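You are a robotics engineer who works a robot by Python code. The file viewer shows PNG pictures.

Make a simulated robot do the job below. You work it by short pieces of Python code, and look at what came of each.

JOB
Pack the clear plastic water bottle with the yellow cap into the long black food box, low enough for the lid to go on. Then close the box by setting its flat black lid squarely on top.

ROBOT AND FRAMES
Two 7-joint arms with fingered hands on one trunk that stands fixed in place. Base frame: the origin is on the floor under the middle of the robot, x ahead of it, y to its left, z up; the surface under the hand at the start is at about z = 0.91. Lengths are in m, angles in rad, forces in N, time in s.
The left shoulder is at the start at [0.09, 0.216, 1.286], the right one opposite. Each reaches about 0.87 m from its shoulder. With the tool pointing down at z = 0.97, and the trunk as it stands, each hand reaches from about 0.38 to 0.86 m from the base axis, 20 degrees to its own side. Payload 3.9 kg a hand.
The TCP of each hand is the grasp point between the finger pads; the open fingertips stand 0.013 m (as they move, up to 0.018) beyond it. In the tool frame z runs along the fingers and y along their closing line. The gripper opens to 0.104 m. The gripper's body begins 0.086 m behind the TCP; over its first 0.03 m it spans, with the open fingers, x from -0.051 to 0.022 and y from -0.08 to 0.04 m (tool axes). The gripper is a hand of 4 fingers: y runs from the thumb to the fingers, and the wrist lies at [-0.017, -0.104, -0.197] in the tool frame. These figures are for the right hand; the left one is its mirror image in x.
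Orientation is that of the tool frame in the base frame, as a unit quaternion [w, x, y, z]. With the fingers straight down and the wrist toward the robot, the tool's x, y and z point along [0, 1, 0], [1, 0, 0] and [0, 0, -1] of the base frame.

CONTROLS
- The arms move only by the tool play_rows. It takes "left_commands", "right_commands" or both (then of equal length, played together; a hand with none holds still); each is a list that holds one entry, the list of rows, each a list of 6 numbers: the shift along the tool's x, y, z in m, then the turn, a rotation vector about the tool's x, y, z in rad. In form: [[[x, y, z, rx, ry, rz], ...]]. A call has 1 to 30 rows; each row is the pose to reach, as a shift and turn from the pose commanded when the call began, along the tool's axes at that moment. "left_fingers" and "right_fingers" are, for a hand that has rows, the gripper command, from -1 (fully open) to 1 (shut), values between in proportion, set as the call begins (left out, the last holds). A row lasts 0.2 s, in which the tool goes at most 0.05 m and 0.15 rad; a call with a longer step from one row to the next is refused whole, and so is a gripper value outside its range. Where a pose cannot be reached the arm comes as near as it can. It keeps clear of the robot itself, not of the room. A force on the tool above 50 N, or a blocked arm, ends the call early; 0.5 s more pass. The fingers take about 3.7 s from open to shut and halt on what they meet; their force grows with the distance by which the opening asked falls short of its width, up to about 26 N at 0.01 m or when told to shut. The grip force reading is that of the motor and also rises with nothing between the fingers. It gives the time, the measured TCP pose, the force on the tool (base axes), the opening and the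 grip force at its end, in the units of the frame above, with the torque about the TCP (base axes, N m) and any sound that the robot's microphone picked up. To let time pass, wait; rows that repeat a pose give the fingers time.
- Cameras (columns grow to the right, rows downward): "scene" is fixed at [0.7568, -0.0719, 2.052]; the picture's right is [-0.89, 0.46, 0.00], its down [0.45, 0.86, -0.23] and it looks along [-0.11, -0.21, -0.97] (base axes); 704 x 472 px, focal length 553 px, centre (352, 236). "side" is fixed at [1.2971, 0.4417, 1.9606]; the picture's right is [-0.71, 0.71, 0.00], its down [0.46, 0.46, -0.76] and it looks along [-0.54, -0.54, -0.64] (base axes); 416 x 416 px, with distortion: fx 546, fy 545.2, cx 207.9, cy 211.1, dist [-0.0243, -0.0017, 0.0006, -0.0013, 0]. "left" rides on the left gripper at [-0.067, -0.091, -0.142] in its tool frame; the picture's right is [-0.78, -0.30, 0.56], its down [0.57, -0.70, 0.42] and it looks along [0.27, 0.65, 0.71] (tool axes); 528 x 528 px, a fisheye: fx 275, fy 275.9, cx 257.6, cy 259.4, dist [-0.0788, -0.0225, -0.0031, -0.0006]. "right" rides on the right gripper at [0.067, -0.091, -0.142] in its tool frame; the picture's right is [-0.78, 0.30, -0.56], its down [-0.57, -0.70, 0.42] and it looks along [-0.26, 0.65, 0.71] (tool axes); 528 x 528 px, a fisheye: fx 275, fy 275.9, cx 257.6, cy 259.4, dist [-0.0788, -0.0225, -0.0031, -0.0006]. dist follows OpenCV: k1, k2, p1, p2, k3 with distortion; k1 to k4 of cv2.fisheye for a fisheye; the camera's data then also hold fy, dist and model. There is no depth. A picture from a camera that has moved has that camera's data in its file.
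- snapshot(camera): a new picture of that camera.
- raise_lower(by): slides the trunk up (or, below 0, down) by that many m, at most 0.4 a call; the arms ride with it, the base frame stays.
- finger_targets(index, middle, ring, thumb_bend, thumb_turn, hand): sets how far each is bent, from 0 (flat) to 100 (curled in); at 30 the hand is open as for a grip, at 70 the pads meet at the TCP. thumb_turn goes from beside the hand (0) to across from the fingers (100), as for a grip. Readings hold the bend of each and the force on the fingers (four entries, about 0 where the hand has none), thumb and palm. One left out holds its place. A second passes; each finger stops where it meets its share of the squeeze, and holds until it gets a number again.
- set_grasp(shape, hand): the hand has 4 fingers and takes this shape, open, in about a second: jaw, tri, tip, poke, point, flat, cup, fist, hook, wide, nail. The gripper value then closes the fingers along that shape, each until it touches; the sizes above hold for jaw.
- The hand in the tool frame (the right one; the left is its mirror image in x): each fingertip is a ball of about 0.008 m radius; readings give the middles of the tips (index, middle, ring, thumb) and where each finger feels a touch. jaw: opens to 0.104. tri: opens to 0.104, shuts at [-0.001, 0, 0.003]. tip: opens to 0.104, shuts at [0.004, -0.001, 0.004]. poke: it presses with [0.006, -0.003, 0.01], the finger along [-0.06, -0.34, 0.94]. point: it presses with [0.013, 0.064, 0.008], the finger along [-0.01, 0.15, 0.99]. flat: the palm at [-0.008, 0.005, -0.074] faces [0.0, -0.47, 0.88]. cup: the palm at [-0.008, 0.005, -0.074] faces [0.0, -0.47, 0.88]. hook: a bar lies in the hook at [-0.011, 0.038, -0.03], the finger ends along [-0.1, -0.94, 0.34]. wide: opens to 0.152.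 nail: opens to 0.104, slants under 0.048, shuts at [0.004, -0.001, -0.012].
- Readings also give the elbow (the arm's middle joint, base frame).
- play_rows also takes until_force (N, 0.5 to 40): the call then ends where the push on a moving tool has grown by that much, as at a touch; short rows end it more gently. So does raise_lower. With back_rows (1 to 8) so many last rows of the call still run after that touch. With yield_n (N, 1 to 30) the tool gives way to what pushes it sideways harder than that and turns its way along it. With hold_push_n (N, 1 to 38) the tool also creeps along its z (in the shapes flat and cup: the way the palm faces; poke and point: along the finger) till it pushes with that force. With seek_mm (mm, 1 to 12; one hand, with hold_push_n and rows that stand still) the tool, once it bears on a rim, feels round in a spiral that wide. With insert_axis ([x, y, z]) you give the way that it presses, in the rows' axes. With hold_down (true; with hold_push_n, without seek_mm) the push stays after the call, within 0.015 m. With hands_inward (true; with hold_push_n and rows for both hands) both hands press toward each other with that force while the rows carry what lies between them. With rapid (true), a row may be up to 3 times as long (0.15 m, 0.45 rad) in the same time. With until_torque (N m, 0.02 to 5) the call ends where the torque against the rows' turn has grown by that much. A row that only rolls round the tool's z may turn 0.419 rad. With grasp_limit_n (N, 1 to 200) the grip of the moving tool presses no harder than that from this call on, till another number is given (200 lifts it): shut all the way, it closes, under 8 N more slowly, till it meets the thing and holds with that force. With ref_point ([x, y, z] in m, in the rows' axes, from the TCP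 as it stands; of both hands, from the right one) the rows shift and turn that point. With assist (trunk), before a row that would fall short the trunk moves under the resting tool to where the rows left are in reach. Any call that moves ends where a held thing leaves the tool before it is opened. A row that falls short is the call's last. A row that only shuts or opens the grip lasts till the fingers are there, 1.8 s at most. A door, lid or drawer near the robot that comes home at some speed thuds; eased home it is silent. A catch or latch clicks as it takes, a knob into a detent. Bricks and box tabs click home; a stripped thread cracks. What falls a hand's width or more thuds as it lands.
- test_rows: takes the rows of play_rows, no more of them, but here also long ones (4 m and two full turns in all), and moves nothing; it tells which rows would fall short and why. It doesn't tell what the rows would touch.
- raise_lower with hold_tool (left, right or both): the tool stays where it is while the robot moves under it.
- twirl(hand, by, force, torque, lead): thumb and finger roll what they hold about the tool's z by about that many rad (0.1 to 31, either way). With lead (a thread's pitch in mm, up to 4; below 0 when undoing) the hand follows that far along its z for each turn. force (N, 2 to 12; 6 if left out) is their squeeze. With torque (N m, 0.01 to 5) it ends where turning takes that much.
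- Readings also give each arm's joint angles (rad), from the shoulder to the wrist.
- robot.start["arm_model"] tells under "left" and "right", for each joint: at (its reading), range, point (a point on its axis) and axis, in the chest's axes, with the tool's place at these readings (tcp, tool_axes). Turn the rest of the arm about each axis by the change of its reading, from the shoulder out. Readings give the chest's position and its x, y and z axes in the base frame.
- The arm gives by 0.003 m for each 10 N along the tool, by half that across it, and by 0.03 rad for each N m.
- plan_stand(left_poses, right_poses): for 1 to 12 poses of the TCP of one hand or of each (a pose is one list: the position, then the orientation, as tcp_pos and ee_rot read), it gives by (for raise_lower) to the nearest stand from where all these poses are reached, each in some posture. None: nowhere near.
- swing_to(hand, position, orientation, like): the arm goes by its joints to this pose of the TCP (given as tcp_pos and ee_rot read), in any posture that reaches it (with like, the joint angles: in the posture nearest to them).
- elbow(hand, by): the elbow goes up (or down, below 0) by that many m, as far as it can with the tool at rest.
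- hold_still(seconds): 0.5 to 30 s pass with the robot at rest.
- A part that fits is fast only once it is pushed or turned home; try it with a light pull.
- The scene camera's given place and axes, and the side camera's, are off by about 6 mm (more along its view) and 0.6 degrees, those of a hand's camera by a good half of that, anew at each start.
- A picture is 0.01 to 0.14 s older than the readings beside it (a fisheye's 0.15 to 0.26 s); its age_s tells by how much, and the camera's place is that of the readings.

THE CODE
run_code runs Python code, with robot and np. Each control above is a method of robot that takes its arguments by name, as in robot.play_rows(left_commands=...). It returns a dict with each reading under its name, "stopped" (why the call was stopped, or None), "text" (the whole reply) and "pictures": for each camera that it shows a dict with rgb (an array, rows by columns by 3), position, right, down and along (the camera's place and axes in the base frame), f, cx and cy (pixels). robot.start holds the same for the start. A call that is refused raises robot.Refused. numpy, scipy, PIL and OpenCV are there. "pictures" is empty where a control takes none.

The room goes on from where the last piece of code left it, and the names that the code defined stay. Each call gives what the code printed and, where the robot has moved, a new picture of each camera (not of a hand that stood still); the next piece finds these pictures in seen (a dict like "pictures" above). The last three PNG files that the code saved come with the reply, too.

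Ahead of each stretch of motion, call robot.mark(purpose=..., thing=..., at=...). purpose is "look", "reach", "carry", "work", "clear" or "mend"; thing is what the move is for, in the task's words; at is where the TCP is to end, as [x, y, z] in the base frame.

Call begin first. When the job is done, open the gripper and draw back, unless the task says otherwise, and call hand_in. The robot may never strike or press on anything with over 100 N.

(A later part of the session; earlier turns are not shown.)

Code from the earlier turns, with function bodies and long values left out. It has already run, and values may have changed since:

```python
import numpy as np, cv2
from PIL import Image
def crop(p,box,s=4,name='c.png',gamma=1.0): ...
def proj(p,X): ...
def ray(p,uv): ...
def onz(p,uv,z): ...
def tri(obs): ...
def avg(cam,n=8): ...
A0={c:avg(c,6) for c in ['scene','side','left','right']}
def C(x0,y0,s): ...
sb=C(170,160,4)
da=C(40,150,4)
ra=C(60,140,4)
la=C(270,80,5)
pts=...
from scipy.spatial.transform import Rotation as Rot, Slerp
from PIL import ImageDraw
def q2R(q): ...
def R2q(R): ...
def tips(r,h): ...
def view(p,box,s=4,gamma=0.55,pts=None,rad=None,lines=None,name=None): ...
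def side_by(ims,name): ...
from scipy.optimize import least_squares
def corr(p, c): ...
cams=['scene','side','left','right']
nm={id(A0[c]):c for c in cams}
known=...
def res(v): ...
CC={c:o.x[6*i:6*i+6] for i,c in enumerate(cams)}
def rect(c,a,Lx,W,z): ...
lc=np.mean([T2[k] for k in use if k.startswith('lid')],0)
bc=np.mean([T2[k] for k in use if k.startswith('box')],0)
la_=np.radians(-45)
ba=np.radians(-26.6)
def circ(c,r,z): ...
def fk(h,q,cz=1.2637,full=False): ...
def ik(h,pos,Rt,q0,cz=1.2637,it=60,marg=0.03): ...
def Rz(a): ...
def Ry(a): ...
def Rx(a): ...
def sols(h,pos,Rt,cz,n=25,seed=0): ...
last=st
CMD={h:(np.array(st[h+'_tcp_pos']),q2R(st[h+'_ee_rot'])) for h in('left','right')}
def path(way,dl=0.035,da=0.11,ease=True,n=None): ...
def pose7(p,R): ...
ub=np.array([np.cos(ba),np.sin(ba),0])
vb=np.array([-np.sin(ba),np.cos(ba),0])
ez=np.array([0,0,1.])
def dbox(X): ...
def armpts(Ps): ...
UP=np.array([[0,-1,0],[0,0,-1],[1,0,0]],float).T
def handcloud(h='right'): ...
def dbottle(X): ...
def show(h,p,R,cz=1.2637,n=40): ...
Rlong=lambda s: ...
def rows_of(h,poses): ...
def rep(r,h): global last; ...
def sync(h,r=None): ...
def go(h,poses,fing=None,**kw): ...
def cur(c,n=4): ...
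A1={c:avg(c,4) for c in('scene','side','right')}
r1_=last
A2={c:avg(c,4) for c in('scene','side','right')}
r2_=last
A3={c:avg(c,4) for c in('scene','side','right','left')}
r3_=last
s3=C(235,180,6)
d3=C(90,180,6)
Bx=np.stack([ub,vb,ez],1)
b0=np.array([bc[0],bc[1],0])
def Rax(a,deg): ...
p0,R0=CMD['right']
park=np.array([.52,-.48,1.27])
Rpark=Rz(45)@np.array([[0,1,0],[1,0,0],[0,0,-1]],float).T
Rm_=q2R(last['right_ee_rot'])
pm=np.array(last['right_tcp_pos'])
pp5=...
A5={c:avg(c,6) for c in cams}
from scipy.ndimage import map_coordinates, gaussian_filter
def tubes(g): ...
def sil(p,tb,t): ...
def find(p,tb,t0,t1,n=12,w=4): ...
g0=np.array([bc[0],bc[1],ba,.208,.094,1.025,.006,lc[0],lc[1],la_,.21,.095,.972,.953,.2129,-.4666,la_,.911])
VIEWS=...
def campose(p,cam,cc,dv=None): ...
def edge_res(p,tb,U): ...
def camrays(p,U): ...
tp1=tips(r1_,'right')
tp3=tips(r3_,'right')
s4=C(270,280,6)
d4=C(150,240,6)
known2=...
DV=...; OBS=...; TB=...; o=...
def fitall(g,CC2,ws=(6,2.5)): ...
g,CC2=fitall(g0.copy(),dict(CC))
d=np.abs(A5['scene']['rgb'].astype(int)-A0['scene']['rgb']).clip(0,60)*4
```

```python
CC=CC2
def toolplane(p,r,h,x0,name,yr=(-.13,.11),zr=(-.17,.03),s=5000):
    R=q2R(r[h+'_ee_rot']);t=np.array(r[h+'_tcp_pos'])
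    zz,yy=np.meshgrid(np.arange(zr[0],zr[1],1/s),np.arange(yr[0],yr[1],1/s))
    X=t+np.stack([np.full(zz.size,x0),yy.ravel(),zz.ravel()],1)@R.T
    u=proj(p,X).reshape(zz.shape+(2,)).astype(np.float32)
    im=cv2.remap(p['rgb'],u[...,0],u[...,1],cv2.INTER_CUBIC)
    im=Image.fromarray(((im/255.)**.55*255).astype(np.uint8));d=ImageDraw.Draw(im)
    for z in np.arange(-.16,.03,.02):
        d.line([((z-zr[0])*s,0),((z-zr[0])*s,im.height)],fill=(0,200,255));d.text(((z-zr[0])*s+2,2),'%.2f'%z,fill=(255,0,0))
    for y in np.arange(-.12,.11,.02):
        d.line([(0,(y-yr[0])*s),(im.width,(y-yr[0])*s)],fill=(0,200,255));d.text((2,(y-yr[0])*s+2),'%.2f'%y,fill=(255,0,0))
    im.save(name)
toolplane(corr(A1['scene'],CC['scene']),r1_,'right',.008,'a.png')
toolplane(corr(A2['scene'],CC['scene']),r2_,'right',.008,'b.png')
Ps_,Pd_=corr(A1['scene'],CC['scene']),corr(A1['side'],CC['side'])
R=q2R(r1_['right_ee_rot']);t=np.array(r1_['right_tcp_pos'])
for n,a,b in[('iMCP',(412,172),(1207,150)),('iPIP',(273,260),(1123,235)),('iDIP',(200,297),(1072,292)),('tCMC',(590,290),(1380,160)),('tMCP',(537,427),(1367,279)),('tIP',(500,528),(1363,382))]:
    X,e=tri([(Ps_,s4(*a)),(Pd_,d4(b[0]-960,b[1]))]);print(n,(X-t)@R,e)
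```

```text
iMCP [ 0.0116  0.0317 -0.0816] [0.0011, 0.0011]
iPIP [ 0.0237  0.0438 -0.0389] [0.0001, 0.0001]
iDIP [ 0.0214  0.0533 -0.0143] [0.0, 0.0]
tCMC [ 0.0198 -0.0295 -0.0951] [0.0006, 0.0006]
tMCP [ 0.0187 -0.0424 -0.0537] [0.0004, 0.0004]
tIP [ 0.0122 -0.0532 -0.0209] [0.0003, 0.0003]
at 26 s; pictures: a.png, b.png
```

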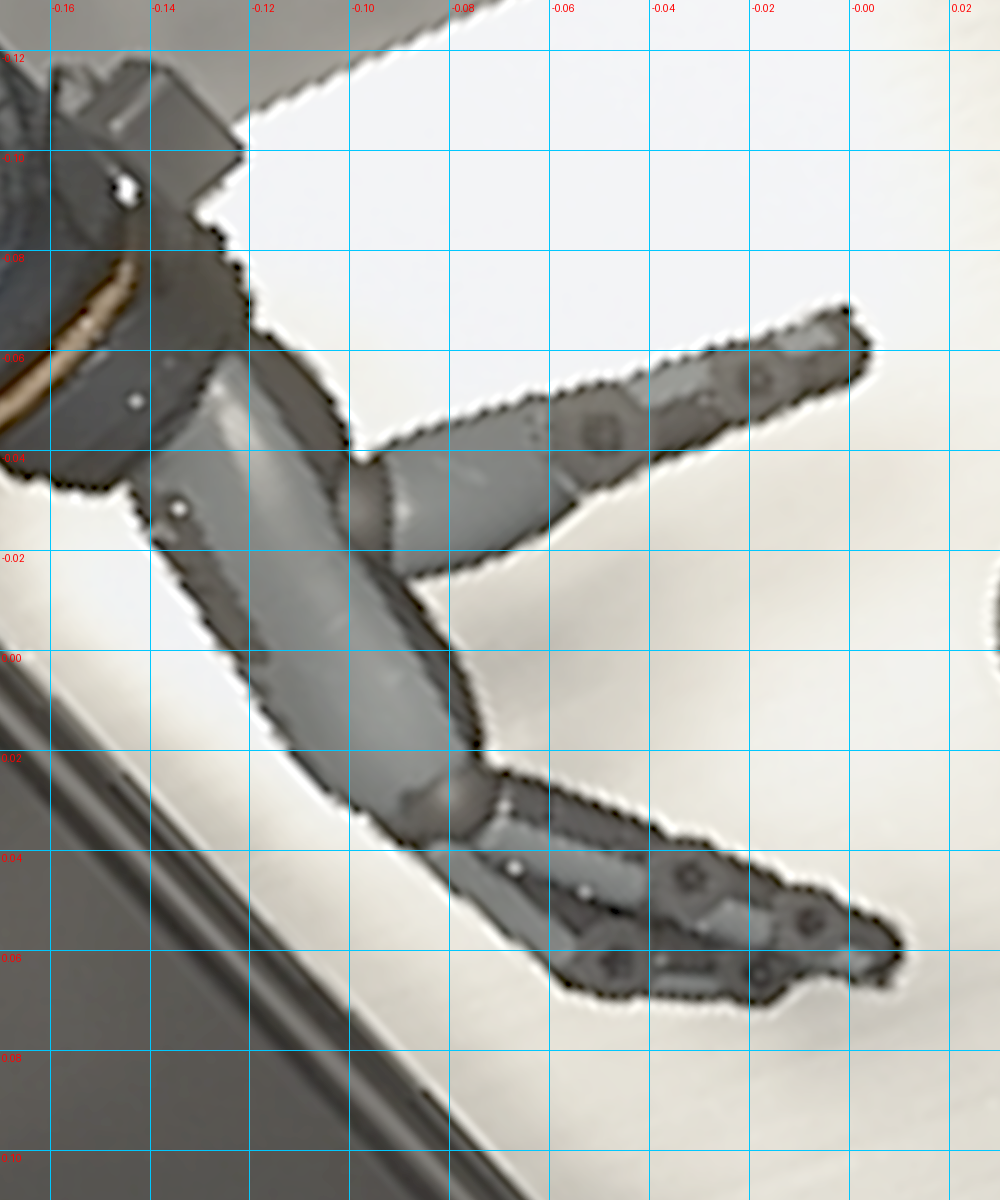

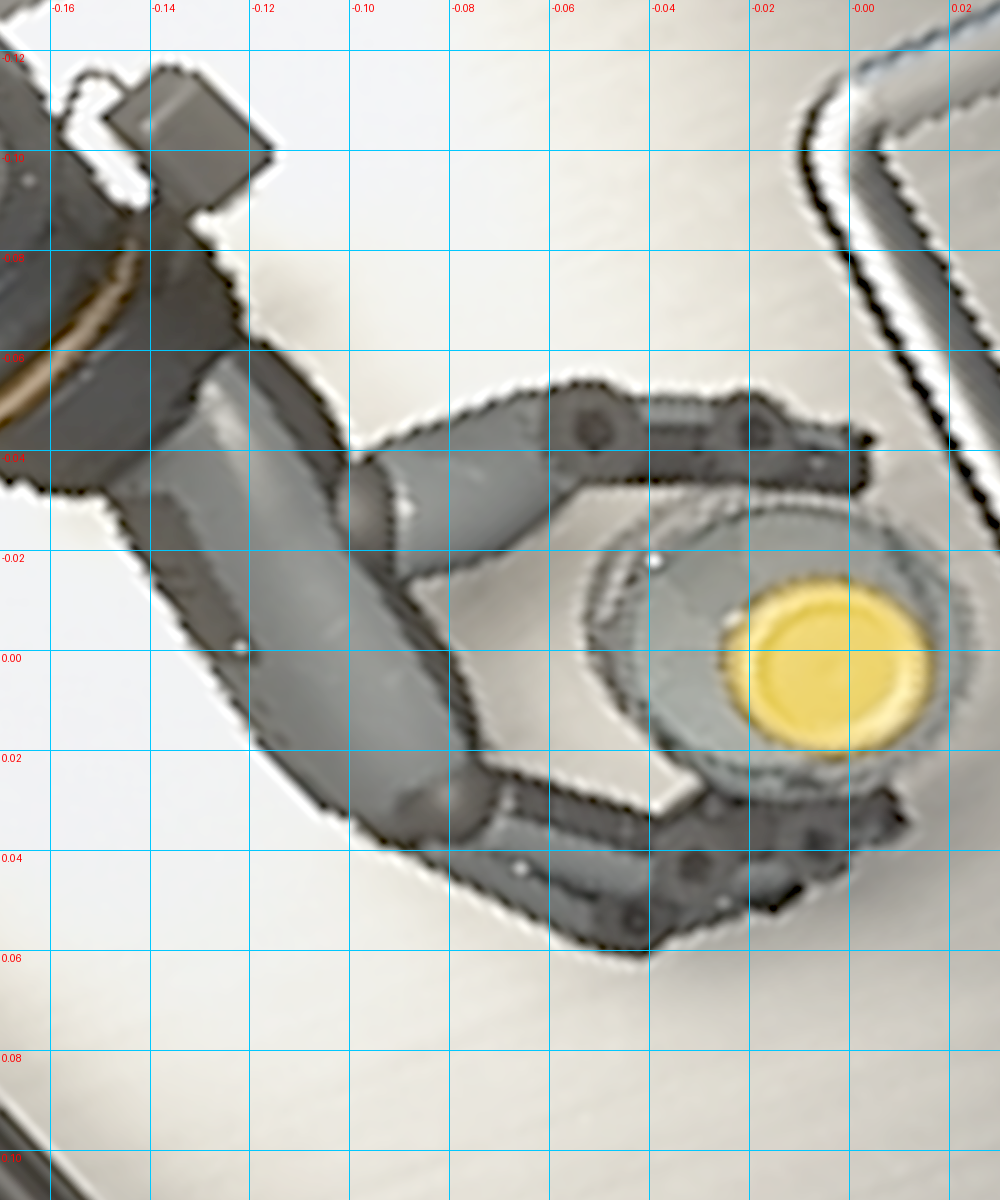

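```python
bc=np.array([.7199,-.3242,1.021]);ba=-.4628;lc=np.array([.4874,-.531,.972]);la_=-.7849
ub=np.array([np.cos(ba),np.sin(ba),0]);vb=np.array([-np.sin(ba),np.cos(ba),0]);Bx=np.stack([ub,vb,ez],1);b0=bc*[1,1,0]
ul=np.array([np.cos(la_),np.sin(la_),0]);vl=np.array([-np.sin(la_),np.cos(la_),0]);Lx=np.stack([ul,vl,ez],1);l0=lc*[1,1,0]
PC0={c:corr(A0[c],CC[c]) for c in cams}
for o_ in([(PC0['scene'],sb(1034,207)),(PC0['side'],da(785,322)),(PC0['left'],la(1033,852)),(PC0['right'],ra(165,573))],[(PC0['scene'],sb(1043,393)),(PC0['side'],da(836,416)),(PC0['left'],la(836,902)),(PC0['right'],ra(92,408))]):
    X,e=tri(o_);print('handle',(X-b0)@Bx,e)
sync('left')
def lidhand(c,yaw,zu,th,s_edge,d_u,dyaw=0,xc=.011):
    # lid centre c, heading yaw(deg), underside zu; hand pitched up th; lid's near edge at s_edge, underside at d_u (hand coords)
    R=Rz(yaw+dyaw)@Ry(-th)@UP
    e=np.array([c[0],c[1],zu])-Rz(yaw)[:,0]*.212
    return e-Rz(yaw+dyaw)[:,0]*s_edge+ez*d_u-R[:,0]*xc,R
for th in(17,25,33):
  for dy in(0,-10):
    se=-.062+(th-17)*.001;du=.043+(th-17)*.001
    G=lidhand(lc,-45,.952,th,se,du,dy);Pn=(G[0]-ul*.105,G[1])
    Pl=lidhand(bc-ub*.115,-26.5,1.021,th,se,du,dy)
    w=path([CMD['left'],(Pn[0]+ez*.05+vl*.04-ul*.01,Pn[1])],n=8,ease=False)+[Pn,G,(G[0]+ez*.1,G[1]),(Pl[0]+ez*.03,Pl[1]),Pl,(Pl[0]-ub*.1,Pl[1]),(Pl[0]+ub*.03+ez*.02,Pl[1])]
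    print(th,dy,robot.test_rows(left_commands=[rows_of('left',w)])['text'].split('\n')[0])
    if th==25: show('left',*Pn,cz=1.26,n=16)
```

```text
handle [-0.2323 -0.0456  0.9969] [0.0027, 0.001, 0.0022, 0.0014]
handle [-0.2318  0.0468  0.9966] [0.001, 0.0006, 0.0011, 0.0017]
17 0 left hand would fall short: row 8, 9, 10, 11 (row 8: the arm would meet the robot's body; short by 0.007 m and 0.035 rad; another posture of the arm reaches the last pose; with assist the robot looks for a place from which the rows are in reach)
17 -10 left hand would fall short: row 8, 9, 10, 11 (row 8: the arm would meet the robot's body; short by 0.026 m and 0.157 rad; another posture of the arm reaches the last pose; with assist the robot looks for a place from which the rows are in reach)
25 0 left hand would fall short: row 8, 9, 10, 11, 12 (row 8: the arm would meet the robot's body; short by 0.055 m and 0.349 rad; another posture of the arm reaches the last pose; with assist the robot looks for a place from which the rows are in reach)
    [ 0.25 -0.14 -1.56  1.43 -1.06 -0.86 -1.75] [0.14 0.15 0.99] [ 0.14 -0.19  1.01] 0.323
    [-0.24 -0.23 -1.32  1.4  -1.42 -0.5  -1.95] [0.02 0.13 0.99] [ 0.14 -0.19  1.01] 0.323
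    [-0.46 -0.3  -1.23  1.39 -1.64 -0.33 -1.96] [-0.03  0.11  1.01] [ 0.14 -0.19  1.01] 0.323
    [-0.55 -0.32 -1.18  1.39 -1.76 -0.25 -1.93] [-0.05  0.1   1.02] [ 0.14 -0.19  1.01] 0.323
    [ 0.16 -0.12 -1.33  1.74  2.36  0.82  0.88] [0.12 0.16 0.98] [ 0.14 -0.19  1.01] 0.323
    [-0.36 -0.23 -1.15  1.73  2.39  0.43  0.34] [-0.01  0.13  1.  ] [ 0.14 -0.19  1.01] 0.323
25 -10 left hand would fall short: row 10 (row 10: the arm would meet the robot's body; short by 0.02 m and 0.0 rad; another posture of the arm reaches the last pose; with assist the robot looks for a place from which the rows are in reach)
    [ 0.27 -0.07 -1.53  1.5  -0.97 -0.68 -1.85] [0.15 0.17 0.98] [ 0.16 -0.17  1.01] 0.313
    [-0.18 -0.18 -1.33  1.48 -1.09 -0.39 -2.23] [0.03 0.14 0.98] [ 0.16 -0.17  1.01] 0.313
    [-0.35 -0.23 -1.28  1.48 -1.08 -0.3  -2.42] [-0.01  0.12  1.  ] [ 0.16 -0.17  1.01] 0.313
    [-0.72 -0.37 -1.27  1.54 -0.56 -0.2   2.97] [-0.08  0.08  1.05] [ 0.16 -0.17  1.01] 0.313
    [ 0.3  -0.04 -1.31  1.77  2.6   0.71  0.8 ] [0.16 0.18 0.99] [ 0.16 -0.17  1.01] 0.313
    [ 0.03 -0.09 -1.19  1.76  2.67  0.55  0.46] [0.09 0.17 0.98] [ 0.16 -0.17  1.01] 0.313
    [-0.71 -0.37 -1.01  1.5  -2.36  0.2  -1.54] [-0.07  0.08  1.04] [ 0.16 -0.17  1.01] 0.313
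    [-0.55 -0.3  -1.    1.58 -2.78  0.22 -0.95] [-0.04  0.11  1.02] [ 0.16 -0.17  1.01] 0.313
33 0 left hand would fall short: row 6, 7, 8, 9, 10, 11, 12, 13, 14, 15 (row 6: joint 5 at its end (1 is at the shoulder); short by 0.004 m and 0.017 rad; another posture of the arm reaches the last pose; with assist the robot looks for a place from which the rows are in reach)
33 -10 left hand would fall short: row 10 (row 10: the arm would meet the robot's body; short by 0.015 m and 0.0 rad; another posture of the arm reaches the last pose; with assist the robot looks for a place from which the rows are in reach)
at 26 s; pictures: scene, side
```

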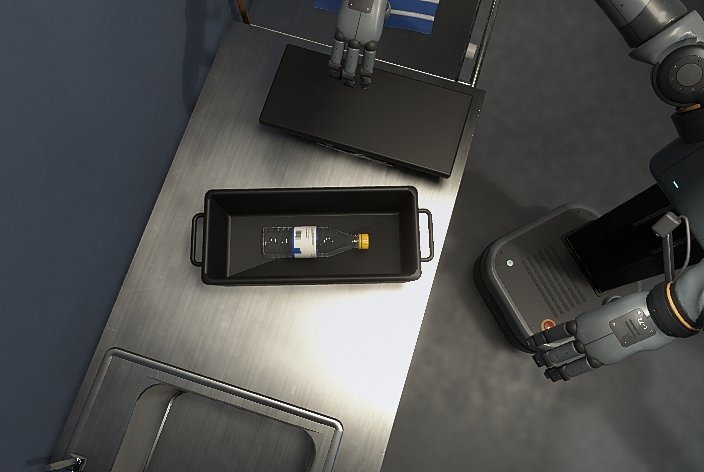

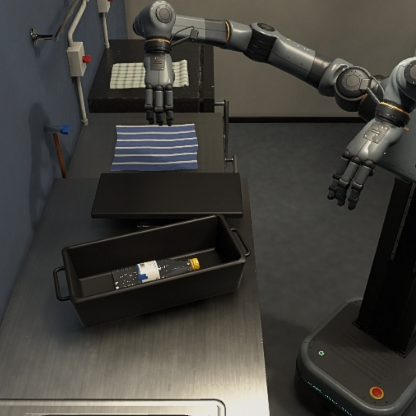

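```python
def lidhand(c,yaw,zu,th,s_edge,d_u,dyaw=0,xc=.011):
    R=Rz(yaw+dyaw)@Ry(-th)@UP
    e=np.array([c[0],c[1],zu])-Rz(yaw)[:,0]*.212
    return e-Rz(yaw+dyaw)[:,0]*s_edge+ez*d_u-R[:,0]*xc,R
def seq(h,th,dy):
    xc=.011 if h=='left' else -.011
    se=-.062+(th-17)*.001;du=.043+(th-17)*.001
    G=lidhand(lc,-45,.952,th,se,du,dy,xc);Pn=(G[0]-ul*.1,G[1])
    Pl=lidhand(bc-ub*.115,-26.5,1.021,th,se,du,dy,xc)
    return [Pn,G,(G[0]+ez*.1,G[1]),(Pl[0]+ez*.03,Pl[1]),Pl,(Pl[0]-ub*.1,Pl[1]),(Pl[0]+ub*.03+ez*.02,Pl[1])]
for th in(17,27):
  for h,dys in(('left',(-15,-20,-30)),('right',(-10,0,10,20))):
    for dy in dys:
        s=seq(h,th,dy)
        w=path([CMD[h],(s[0][0]+ez*.08,s[0][1])],n=10,ease=False)+s
        print(h,th,dy,robot.test_rows(**{h+'_commands':[rows_of(h,w)]})['text'].split('\n')[0][:210])
for h,czs,dy in(('left',(1.16,1.06),-8),('right',(1.26,1.4),0)):
    s=seq(h,22,dy);print(h,robot.plan_stand(**{h+'_poses':[pose7(*x) for x in s]})['text'])
    for cz in czs:
        for i in(0,1,5):
            print(h,cz,i);show(h,*s[i],cz=cz,n=14)
```

```text
fall short: row 7, 8, 9, 10, 11, 12, 13, 14, 15, 16, 17 (row 7: joint 2, 4 at its end (1 is at the shoulder); short by 0.012 m and 0.105 rad; another posture of the arm reaches the last pose; w
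right 17 20 right hand would fall short: row 7, 8, 9, 10, 11, 12, 13, 14, 15, 16, 17 (row 7: joint 2, 4 at its end (1 is at the shoulder); short by 0.022 m and 0.175 rad; another posture of the arm reaches the last pose; w
left 27 -15 every row is in reach
left 27 -20 every row is in reach
left 27 -30 every row is in reach
right 27 -10 right hand would fall short: row 8, 9, 10, 11, 12, 13, 14, 15, 16, 17 (row 8: joint 4 at its end (1 is at the shoulder); short by 0.015 m and 0.105 rad; another posture of the arm reaches the last pose; with as
right 27 0 right hand would fall short: row 7, 8, 9, 10, 11, 12, 13, 14, 15, 16, 17 (row 7: joint 2, 4 at its end (1 is at the shoulder); short by 0.008 m and 0.052 rad; another posture of the arm reaches the last pose; w
right 27 10 right hand would fall short: row 7, 8, 9, 10, 11, 12, 13, 14, 15, 16, 17 (row 7: joint 2, 4 at its end (1 is at the shoulder); short by 0.024 m and 0.192 rad; another posture of the arm reaches the last pose; w
right 27 20 right hand would fall short: row 7, 8, 9, 10, 11, 12, 13, 14, 15, 16, 17 (row 7: joint 1, 4 at its end (1 is at the shoulder); short by 0.023 m and 0.175 rad; another posture of the arm reaches the last pose; w
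left by: -0.1
left 1.16 0
    [ 0.16 -0.22 -1.46  1.71 -0.7  -0.88 -2.34] [0.11 0.13 0.89] [ 0.16 -0.18  1.02] 0.308
    [-0.36 -0.34 -1.42  1.68 -0.78 -0.66 -2.78] [-0.01  0.09  0.91] [ 0.16 -0.18  1.02] 0.308
    [ 2.42 -0.24 -1.67  1.75 -2.69  1.14  2.39] [ 0.24 -0.    1.31] [ 0.16 -0.18  1.02] 0.308
    [ 0.13 -0.21 -1.18  1.9   2.78  0.88  0.36] [0.12 0.14 0.89] [ 0.16 -0.18  1.02] 0.308
left 1.16 1
    [ 0.57 -0.37 -1.35  1.33 -0.54 -0.8  -2.1 ] [0.2  0.08 0.94] [ 0.23 -0.25  1.02] 0.225
    [ 2.19 -0.29 -1.7   1.37 -2.76  0.9   2.15] [ 0.27 -0.    1.26] [ 0.23 -0.25  1.02] 0.225
left 1.16 5
    [-0.86 -0.36 -1.42  2.2  -0.77 -0.71  2.97] [-0.1   0.07  0.97] [ 0.2  -0.05  1.09] 0.331
    [-0.47 -0.23 -1.31  2.2  -0.8  -0.88 -2.97] [-0.04  0.12  0.91] [ 0.2  -0.05  1.09] 0.331
    [ 0.21  0.09 -1.3   2.24 -0.67 -1.23 -2.39] [0.14 0.22 0.88] [ 0.2  -0.05  1.09] 0.331
    [-0.33 -0.17 -1.29  2.21 -0.79 -0.95 -2.85] [-0.01  0.14  0.89] [ 0.2  -0.05  1.09] 0.331
    [ 0.13  0.05 -1.29  2.24 -0.7  -1.19 -2.46] [0.12 0.21 0.87] [ 0.2  -0.05  1.09] 0.331
    [-0.01 -0.02 -1.27  2.23 -0.73 -1.12 -2.58] [0.08 0.19 0.87] [ 0.2  -0.05  1.09] 0.331
    [ 2.28  0.33 -1.7   2.28 -2.61  1.4   2.31] [0.31 0.14 1.36] [ 0.2  -0.05  1.09] 0.331
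    [-0.14 -0.06 -0.93  2.42  2.79  1.07  0.1 ] [0.05 0.18 0.87] [ 0.2  -0.05  1.09] 0.331
left 1.06 0
    [ 0.27 -0.37 -1.42  1.82 -0.54 -1.13 -2.5 ] [0.14 0.09 0.81] [ 0.16 -0.18  1.02] 0.308
    [ 0.6  -0.28 -1.41  1.85 -0.42 -1.22 -2.25] [0.21 0.1  0.83] [ 0.16 -0.18  1.02] 0.308
    [ 2.8  -0.03 -1.63  1.82 -2.43  0.91  2.47] [0.17 0.02 1.3 ] [ 0.16 -0.18  1.02] 0.308
left 1.06 1
    [ 0.88 -0.37 -1.26  1.49 -0.27 -1.03 -2.13] [0.25 0.06 0.89] [ 0.23 -0.25  1.02] 0.224
    [ 2.69 -0.18 -1.75  1.43 -2.43  0.69  2.33] [ 0.19 -0.    1.26] [ 0.23 -0.25  1.02] 0.224
    [ 1.73 -0.1  -1.26  1.5  -2.82  1.02  1.44] [0.34 0.07 1.09] [ 0.23 -0.25  1.02] 0.225
left 1.06 5
    [-0.01 -0.37 -1.28  2.25 -0.72 -1.35 -2.88] [0.08 0.09 0.8 ] [ 0.2  -0.05  1.09] 0.331
    [ 1.03  0.26 -1.26  2.39 -0.15 -1.68 -1.93] [0.34 0.22 0.92] [ 0.2  -0.05  1.09] 0.331
    [ 0.29 -0.22 -1.21  2.28 -0.6  -1.48 -2.66] [0.15 0.13 0.8 ] [ 0.2  -0.05  1.09] 0.331
    [ 0.65  0.01 -1.19  2.33 -0.4  -1.62 -2.33] [0.25 0.18 0.83] [ 0.2  -0.05  1.09] 0.331
    [ 0.44 -0.13 -1.19  2.3  -0.52 -1.55 -2.53] [0.2  0.15 0.81] [ 0.2  -0.05  1.09] 0.331
    [ 2.82  0.5  -1.77  2.28 -2.27  0.99  2.41] [0.17 0.16 1.37] [ 0.2  -0.05  1.09] 0.331
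    [-0.06 -0.37 -0.94  2.45  2.74  1.35 -0.09] [0.07 0.1  0.8 ] [ 0.2  -0.05  1.09] 0.331
right by: 0.0
right 1.26 0
    [-0.29  1.21 -1.09  2.37 -0.93 -1.86 -1.02] [ 0.02 -0.48  1.14] [ 0.15 -0.19  1.02] 0.31
    [-0.63  0.95 -0.74  2.34 -1.13 -1.59 -1.2 ] [-0.07 -0.44  1.11] [ 0.15 -0.19  1.02] 0.31
    [-0.94  0.41 -0.45  2.3  -1.44 -1.09 -1.38] [-0.16 -0.3   1.09] [ 0.15 -0.19  1.02] 0.31
    [-1.06  0.11 -0.36  2.29 -1.61 -0.81 -1.4 ] [-0.18 -0.21  1.1 ] [ 0.15 -0.19  1.02] 0.31
    [-1.1  -0.01 -0.33  2.29 -1.69 -0.69 -1.38] [-0.18 -0.17  1.1 ] [ 0.15 -0.19  1.02] 0.31
    [ 2.94  2.5   1.92  2.27 -0.9  -1.86 -0.87] [ 0.04 -0.48  1.18] [ 0.15 -0.19  1.02] 0.31
right 1.26 1
    [-0.06  1.48 -1.1   2.32 -0.6  -1.7  -0.83] [ 0.07 -0.51  1.21] [ 0.23 -0.26  1.02] 0.227
    [-0.55  1.05 -0.51  2.25 -0.87 -1.43 -1.19] [-0.04 -0.46  1.12] [ 0.23 -0.26  1.02] 0.227
    [-0.7   0.57 -0.29  2.21 -1.08 -1.1  -1.47] [-0.1  -0.36  1.06] [ 0.23 -0.26  1.02] 0.227
    [-0.76 -0.01 -0.11  2.19 -1.28 -0.67 -1.74] [-0.11 -0.2   1.03] [ 0.23 -0.26  1.02] 0.227
    [-0.77 -0.24 -0.05  2.19 -1.34 -0.49 -1.85] [-0.09 -0.14  1.03] [ 0.23 -0.26  1.02] 0.227
    [-0.76 -0.37 -0.01  2.19 -1.37 -0.39 -1.91] [-0.08 -0.1   1.04] [ 0.23 -0.26  1.02] 0.227
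    [ 2.86  2.4   2.22  2.18 -0.73 -1.59 -0.86] [ 0.05 -0.49  1.21] [ 0.23 -0.26  1.02] 0.227
    [-0.8  -0.25  0.16  2.48  2.55  0.5   0.62] [-0.1  -0.14  1.04] [ 0.23 -0.26  1.02] 0.227
right 1.26 5
    [-0.14  0.53 -1.1   2.3  -1.21 -1.66 -1.74] [ 0.04 -0.35  1.  ] [ 0.19 -0.06  1.09] 0.332
    [-0.43  0.31 -0.94  2.28 -1.4  -1.34 -1.84] [-0.04 -0.28  1.  ] [ 0.19 -0.06  1.09] 0.332
    [-0.54  0.22 -0.9   2.27 -1.47 -1.22 -1.86] [-0.07 -0.25  1.01] [ 0.19 -0.06  1.09] 0.332
    [-1.12 -0.27 -0.82  2.26 -1.96 -0.56 -1.73] [-0.15 -0.09  1.1 ] [ 0.19 -0.06  1.09] 0.332
right 1.4 0
    [-0.06  1.01 -1.38  1.89 -0.85 -1.82 -0.73] [ 0.06 -0.45  1.22] [ 0.15 -0.19  1.02] 0.31
    [-0.6   0.65 -0.71  1.82 -1.31 -1.36 -0.98] [-0.08 -0.37  1.2 ] [ 0.15 -0.19  1.02] 0.31
    [-0.74  0.42 -0.49  1.81 -1.53 -1.12 -1.02] [-0.12 -0.31  1.19] [ 0.15 -0.19  1.02] 0.31
    [-0.84  0.18 -0.32  1.8  -1.75 -0.89 -1.  ] [-0.14 -0.24  1.19] [ 0.15 -0.19  1.02] 0.31
    [-0.97 -0.33  0.    1.87 -2.45 -0.46 -0.64] [-0.12 -0.11  1.21] [ 0.15 -0.19  1.02] 0.31
    [ 0.22  1.08 -1.43  2.16  2.49  1.97  2.21] [ 0.13 -0.46  1.24] [ 0.15 -0.19  1.02] 0.31
    [-0.38  0.9  -0.83  2.19  2.13  1.62  1.92] [-0.01 -0.43  1.22] [ 0.15 -0.19  1.02] 0.31
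right 1.4 1
    [ 0.16  1.17 -1.45  1.84 -0.64 -1.66 -0.63] [ 0.11 -0.48  1.26] [ 0.23 -0.26  1.02] 0.227
    [-0.45  0.76 -0.61  1.75 -1.12 -1.24 -0.99] [-0.03 -0.4   1.2 ] [ 0.23 -0.26  1.02] 0.227
    [-0.58  0.48 -0.36  1.73 -1.34 -1.   -1.09] [-0.07 -0.34  1.17] [ 0.23 -0.26  1.02] 0.227
    [-0.65  0.08 -0.07  1.72 -1.68 -0.65 -1.12] [-0.09 -0.23  1.15] [ 0.23 -0.26  1.02] 0.227
    [-0.66 -0.12  0.08  1.73 -1.91 -0.48 -1.05] [-0.08 -0.18  1.15] [ 0.23 -0.26  1.02] 0.227
    [-0.64 -0.36  0.31  1.79 -2.44 -0.25 -0.71] [-0.06 -0.12  1.16] [ 0.23 -0.26  1.02] 0.227
    [ 0.67  1.18 -1.74  2.01  2.83  1.81  2.46] [ 0.21 -0.47  1.31] [ 0.23 -0.26  1.02] 0.227
    [-0.37  0.92 -0.56  2.08  2.29  1.38  1.88] [-0.   -0.44  1.22] [ 0.23 -0.26  1.02] 0.227
right 1.4 5
    [ 0.01  0.64 -1.29  1.93 -1.09 -1.68 -1.27] [ 0.08 -0.37  1.15] [ 0.19 -0.06  1.09] 0.332
    [-0.2   0.54 -1.1   1.91 -1.25 -1.5  -1.35] [ 0.02 -0.35  1.14] [ 0.19 -0.06  1.09] 0.332
    [-0.48  0.31 -0.84  1.89 -1.51 -1.18 -1.41] [-0.06 -0.28  1.14] [ 0.19 -0.06  1.09] 0.332
    [-0.58  0.22 -0.76  1.88 -1.61 -1.06 -1.41] [-0.08 -0.25  1.15] [ 0.19 -0.06  1.09] 0.332
    [-0.93 -0.23 -0.5   1.9  -2.2  -0.57 -1.18] [-0.13 -0.12  1.2 ] [ 0.19 -0.06  1.09] 0.332
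    [-1.04 -0.37 -0.44  1.94 -2.52 -0.44 -0.96] [-0.12 -0.08  1.23] [ 0.19 -0.06  1.09] 0.332
    [ 0.38  0.75 -1.4   2.24  2.35  1.97  1.73] [ 0.18 -0.39  1.19] [ 0.19 -0.06  1.09] 0.317
    [ 0.04  0.69 -1.14  2.26  2.13  1.73  1.55] [ 0.09 -0.39  1.16] [ 0.19 -0.06  1.09] 0.332
    [-1.09 -0.37 -0.67  2.22  1.2   0.41  1.43] [-0.13 -0.07  1.24] [ 0.19 -0.06  1.09] 0.331
at 26 s; pictures: scene, side
```

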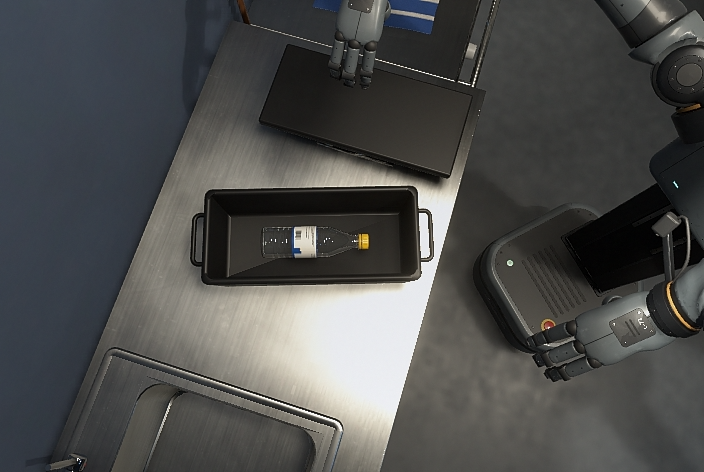

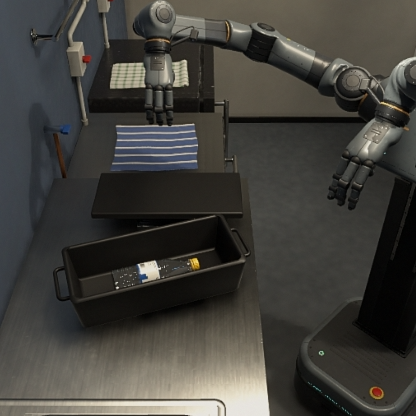

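```python
def lidhand(c,yaw,zu,th,s_edge,d_u,dyaw=0,xc=.008):
    R=Rz(yaw+dyaw)@Ry(-th)@UP;f=Rz(yaw+dyaw)[:,0]
    e=np.array([c[0],c[1],zu])-f*.212/np.cos(np.radians(dyaw))
    return e-f*s_edge+ez*d_u-R[:,0]*xc,R
def sd(y,z,th):
    t=np.radians(th);return z*np.cos(t)+y*np.sin(t),y*np.cos(t)-z*np.sin(t)
def dlid(X,c=None):
    q=np.abs((X-l0)@Lx-[0,0,.962])-[.212,.097,.01];return np.linalg.norm(np.maximum(q,0),axis=1)
def dcount(X):
    u=(X-np.array([.2105,-.467,0]))@ul;return np.hypot(np.maximum(-u,0),np.maximum(X[:,2]-.911,0))
HL=handcloud('left')
def seq(th,dy):
    se,du=sd(.023,-.070,th)
    G=lidhand(lc,-45,.952,th,se,du,dy);Pn=(G[0]-Rz(-45+dy-10)[:,0]*.112,G[1])
    Pl=lidhand(bc-ub*.117,-26.5,1.021,th,se,du,dy)
    Rpu=Rz(-26.5)@Ry(-8)@UP;pu=b0-ub*.222+ez*1.031-Rpu@np.array([.011,.06,.003])
    return [Pn,G,(G[0]+ez*.1,G[1]),(Pl[0]+ez*.03,Pl[1]),Pl,(Pl[0]-ub*.1,Pl[1]),(pu-ub*.13,Rpu),(pu,Rpu)]
for th in(20,28):
  for dy in(-6,-10,-13):
    s=seq(th,dy);Pn=s[0]
    sl=Slerp([0,1],Rot.from_matrix([CMD['left'][1],Pn[1]]))
    way=[CMD['left'],(np.array([.41,-.17,1.19]),sl(.55).as_matrix()),(Pn[0]+np.array([0,.035,.04]),sl(.95).as_matrix()),Pn]
    print(th,dy,robot.test_rows(left_commands=[rows_of('left',path(way,n=14,ease=False)+s[1:])])['text'].split('\n')[0][:210])
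    if th==20 and dy==-10:
        ppl=path(way,da=.125)
        for p,R in ppl:
            X=p+HL[:,:3]@R.T
            print('    ',p.round(3),[(f(X)-HL[:,3]).min().round(3).item() for f in(dbox,dlid,dcount)],X[-2].round(2))
```

```text
20 -6 left hand would fall short: row 13, 14, 15, 16 (row 13: the arm would meet the robot's body; short by 0.041 m and 0.14 rad; another posture of the arm reaches the last pose; with assist the robot looks for a pl
20 -10 every row is in reach
     [0.472 0.023 1.29 ] [0.291, 0.448, 0.379] [0.37 0.04 1.49]
     [0.469 0.008 1.285] [0.28, 0.434, 0.371] [0.37 0.04 1.48]
     [ 0.465 -0.012  1.278] [0.264, 0.414, 0.36] [0.38 0.03 1.48]
     [ 0.46  -0.033  1.271] [0.249, 0.396, 0.348] [0.38 0.02 1.47]
     [ 0.455 -0.053  1.263] [0.234, 0.379, 0.332] [0.38 0.02 1.46]
     [ 0.45  -0.072  1.255] [0.22, 0.363, 0.317] [0.38 0.01 1.45]
     [ 0.445 -0.09   1.247] [0.206, 0.344, 0.301] [0.38 0.   1.44]
     [ 0.44  -0.108  1.238] [0.193, 0.324, 0.286] [ 0.37 -0.    1.42]
     [ 0.434 -0.124  1.229] [0.181, 0.3, 0.271] [ 0.37 -0.    1.41]
     [ 0.428 -0.138  1.22 ] [0.171, 0.276, 0.256] [ 0.36 -0.01  1.39]
     [ 0.422 -0.151  1.209] [0.161, 0.253, 0.241] [ 0.36 -0.01  1.37]
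     [ 0.415 -0.162  1.199] [0.151, 0.23, 0.227] [ 0.35 -0.01  1.35]
     [ 0.408 -0.172  1.187] [0.142, 0.209, 0.213] [ 0.34 -0.01  1.33]
     [ 0.401 -0.18   1.176] [0.135, 0.189, 0.199] [ 0.33 -0.01  1.3 ]
     [ 0.394 -0.187  1.163] [0.128, 0.171, 0.186] [ 0.31 -0.01  1.28]
     [ 0.387 -0.194  1.149] [0.123, 0.153, 0.172] [ 0.3  -0.01  1.25]
     [ 0.379 -0.201  1.134] [0.119, 0.135, 0.158] [ 0.29 -0.02  1.22]
     [ 0.373 -0.209  1.118] [0.116, 0.117, 0.142] [ 0.27 -0.03  1.2 ]
     [ 0.366 -0.219  1.099] [0.114, 0.098, 0.124] [ 0.26 -0.04  1.17]
     [ 0.361 -0.232  1.077] [0.113, 0.077, 0.102] [ 0.24 -0.05  1.13]
     [ 0.357 -0.251  1.051] [0.109, 0.052, 0.075] [ 0.23 -0.07  1.1 ]
     [ 0.356 -0.272  1.025] [0.102, 0.028, 0.045] [ 0.22 -0.1   1.06]
     [ 0.356 -0.288  1.006] [0.099, 0.016, 0.023] [ 0.22 -0.12  1.04]
     [ 0.356 -0.296  0.998] [0.098, 0.012, 0.012] [ 0.22 -0.12  1.03]
20 -13 every row is in reach
28 -6 every row is in reach
28 -10 every row is in reach
28 -13 every row is in reach
at 26 s; pictures: scene, side
```

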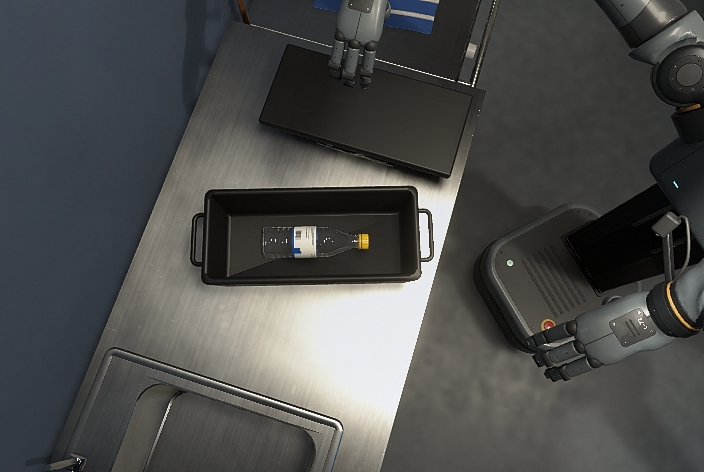

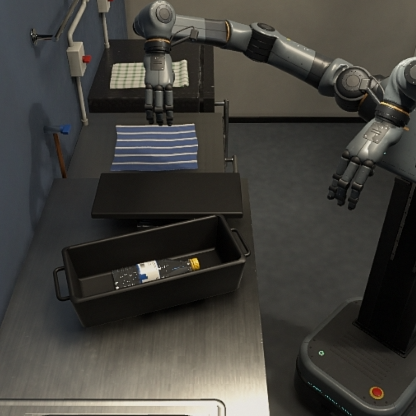

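```python
th,dy=23,-10
s=seq(th,dy);Pn=s[0];stage=(Pn[0]+np.array([-.003,.03,.025]),Pn[1])
sl=Slerp([0,1],Rot.from_matrix([CMD['left'][1],Pn[1]]))
ppl=path([CMD['left'],(np.array([.415,-.145,1.18]),sl(.55).as_matrix()),stage],da=.125)
print(robot.test_rows(left_commands=[rows_of('left',ppl[1::2]+[stage]+s)])['text'].split('\n')[0])
t=robot.test_rows(left_commands=[rows_of('left',ppl)])['text'];print(len(ppl),t)
if t.startswith('every row'):
    robot.mark(purpose='reach',thing='flat black lid',at=[float(x) for x in s[1][0]])
    r=robot.finger_targets(thumb_bend=82,thumb_turn=100,hand='left');print(r['left_bend'],r['left_fingertips'],r['time_s'])
    r=go('left',ppl)
```

```text
every row is in reach
23 every row is in reach
left fingertips at the last pose, as now bent (base frame): [[0.377, -0.277, 0.972], [0.359, -0.292, 0.971], [0.337, -0.303, 0.97], [0.339, -0.245, 1.081]]
[30.0, 30.0, 30.0, 83.0, 100.0] [[-0.0122, 0.0595, 0.0027], [0.0113, 0.0597, 0.0043], [0.0347, 0.0608, 0.0006], [-0.0051, 0.0124, -0.007]] 26.9
stopped: None
time_s: 33.6
left_tcp_pos: [0.3515, -0.2634, 1.0254]
left_ee_rot: [-0.251, 0.165, -0.525, 0.797]
left_ft_force: [0.1, 0.4, -0.9]
left_ft_torque: [-0.01, -0.05, -0.05]
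left_width: 0.0325
left_grip_force: 0.1
left_shape: fingers
left_bend: [30.0, 30.0, 30.0, 83.0, 100.0]
left_finger forces: [0.0, 0.1, 0.1, 0.0, 0.0, 0.0]
left_fingertips: [[-0.0122, 0.0595, 0.0027], [0.0113, 0.0597, 0.0043], [0.0347, 0.0608, 0.0006], [-0.0051, 0.0129, -0.0068]]
left_joint angles: [1.721, 0.038, -2.175, 1.897, -0.335, -1.251, -0.702]
left_elbow: [0.3645, 0.1166, 1.2767]
left joints allow a turn about the tool's z of: [0.349, -3.316]
trunk travel left (down, up): [-0.712, 0.228]
chest position: [0.001, 0.0005, 1.2603]
chest axes: [[1.0, 0.0, -0.0004], [0.0, 1.0, 0.0003], [0.0004, -0.0003, 1.0]]
err [-0.0004  0.0006 -0.0001] [-0.0034 -0.0031 -0.001 ]
at 34 s; pictures: scene, left, side
```

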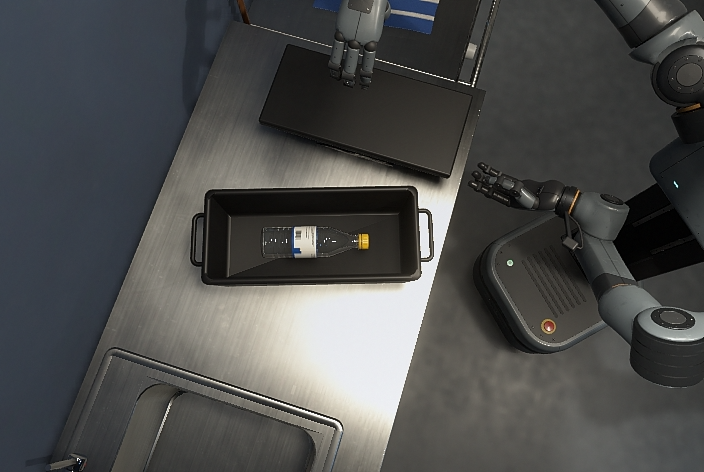

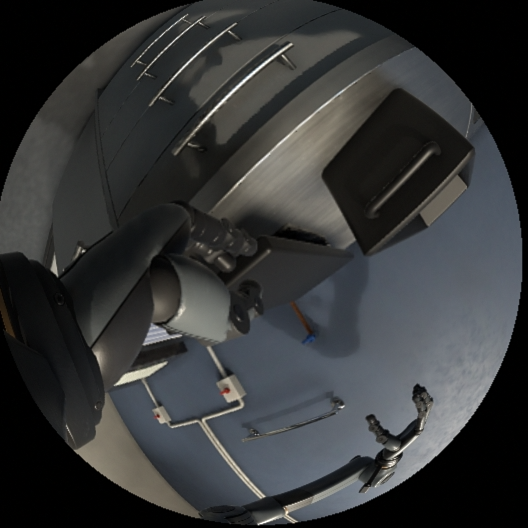

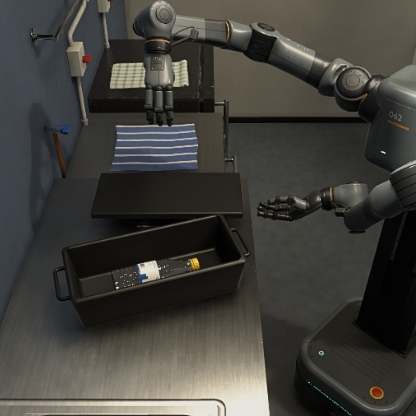

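```python
A6={c:avg(c,6) for c in cams};r6_=last
P6={c:corr(A6[c],CC[c]) for c in cams}
cN=[np.array([.2105,-.467,.911]),np.array([.2105,-.467,.911])+vl*.8]
LN=[rect(lc,la_,.424,.194,.972),rect(lc,la_,.424,.194,.952),rect(bc,ba,.42,.193,1.021),cN]
tp=tips(last,'left')
a=view(P6['left'],(190,170,370,330),7,gamma=.45,lines=LN,pts=tp,rad=.008).rotate(180);a.save('a.png')
a=view(P6['left'],(190,170,370,330),7,gamma=.4).rotate(180);a.save('b.png')
toolplane(P6['side'],r6_,'left',-.008,'c.png')
```

```text
at 34 s; pictures: a.png, b.png, c.png
```

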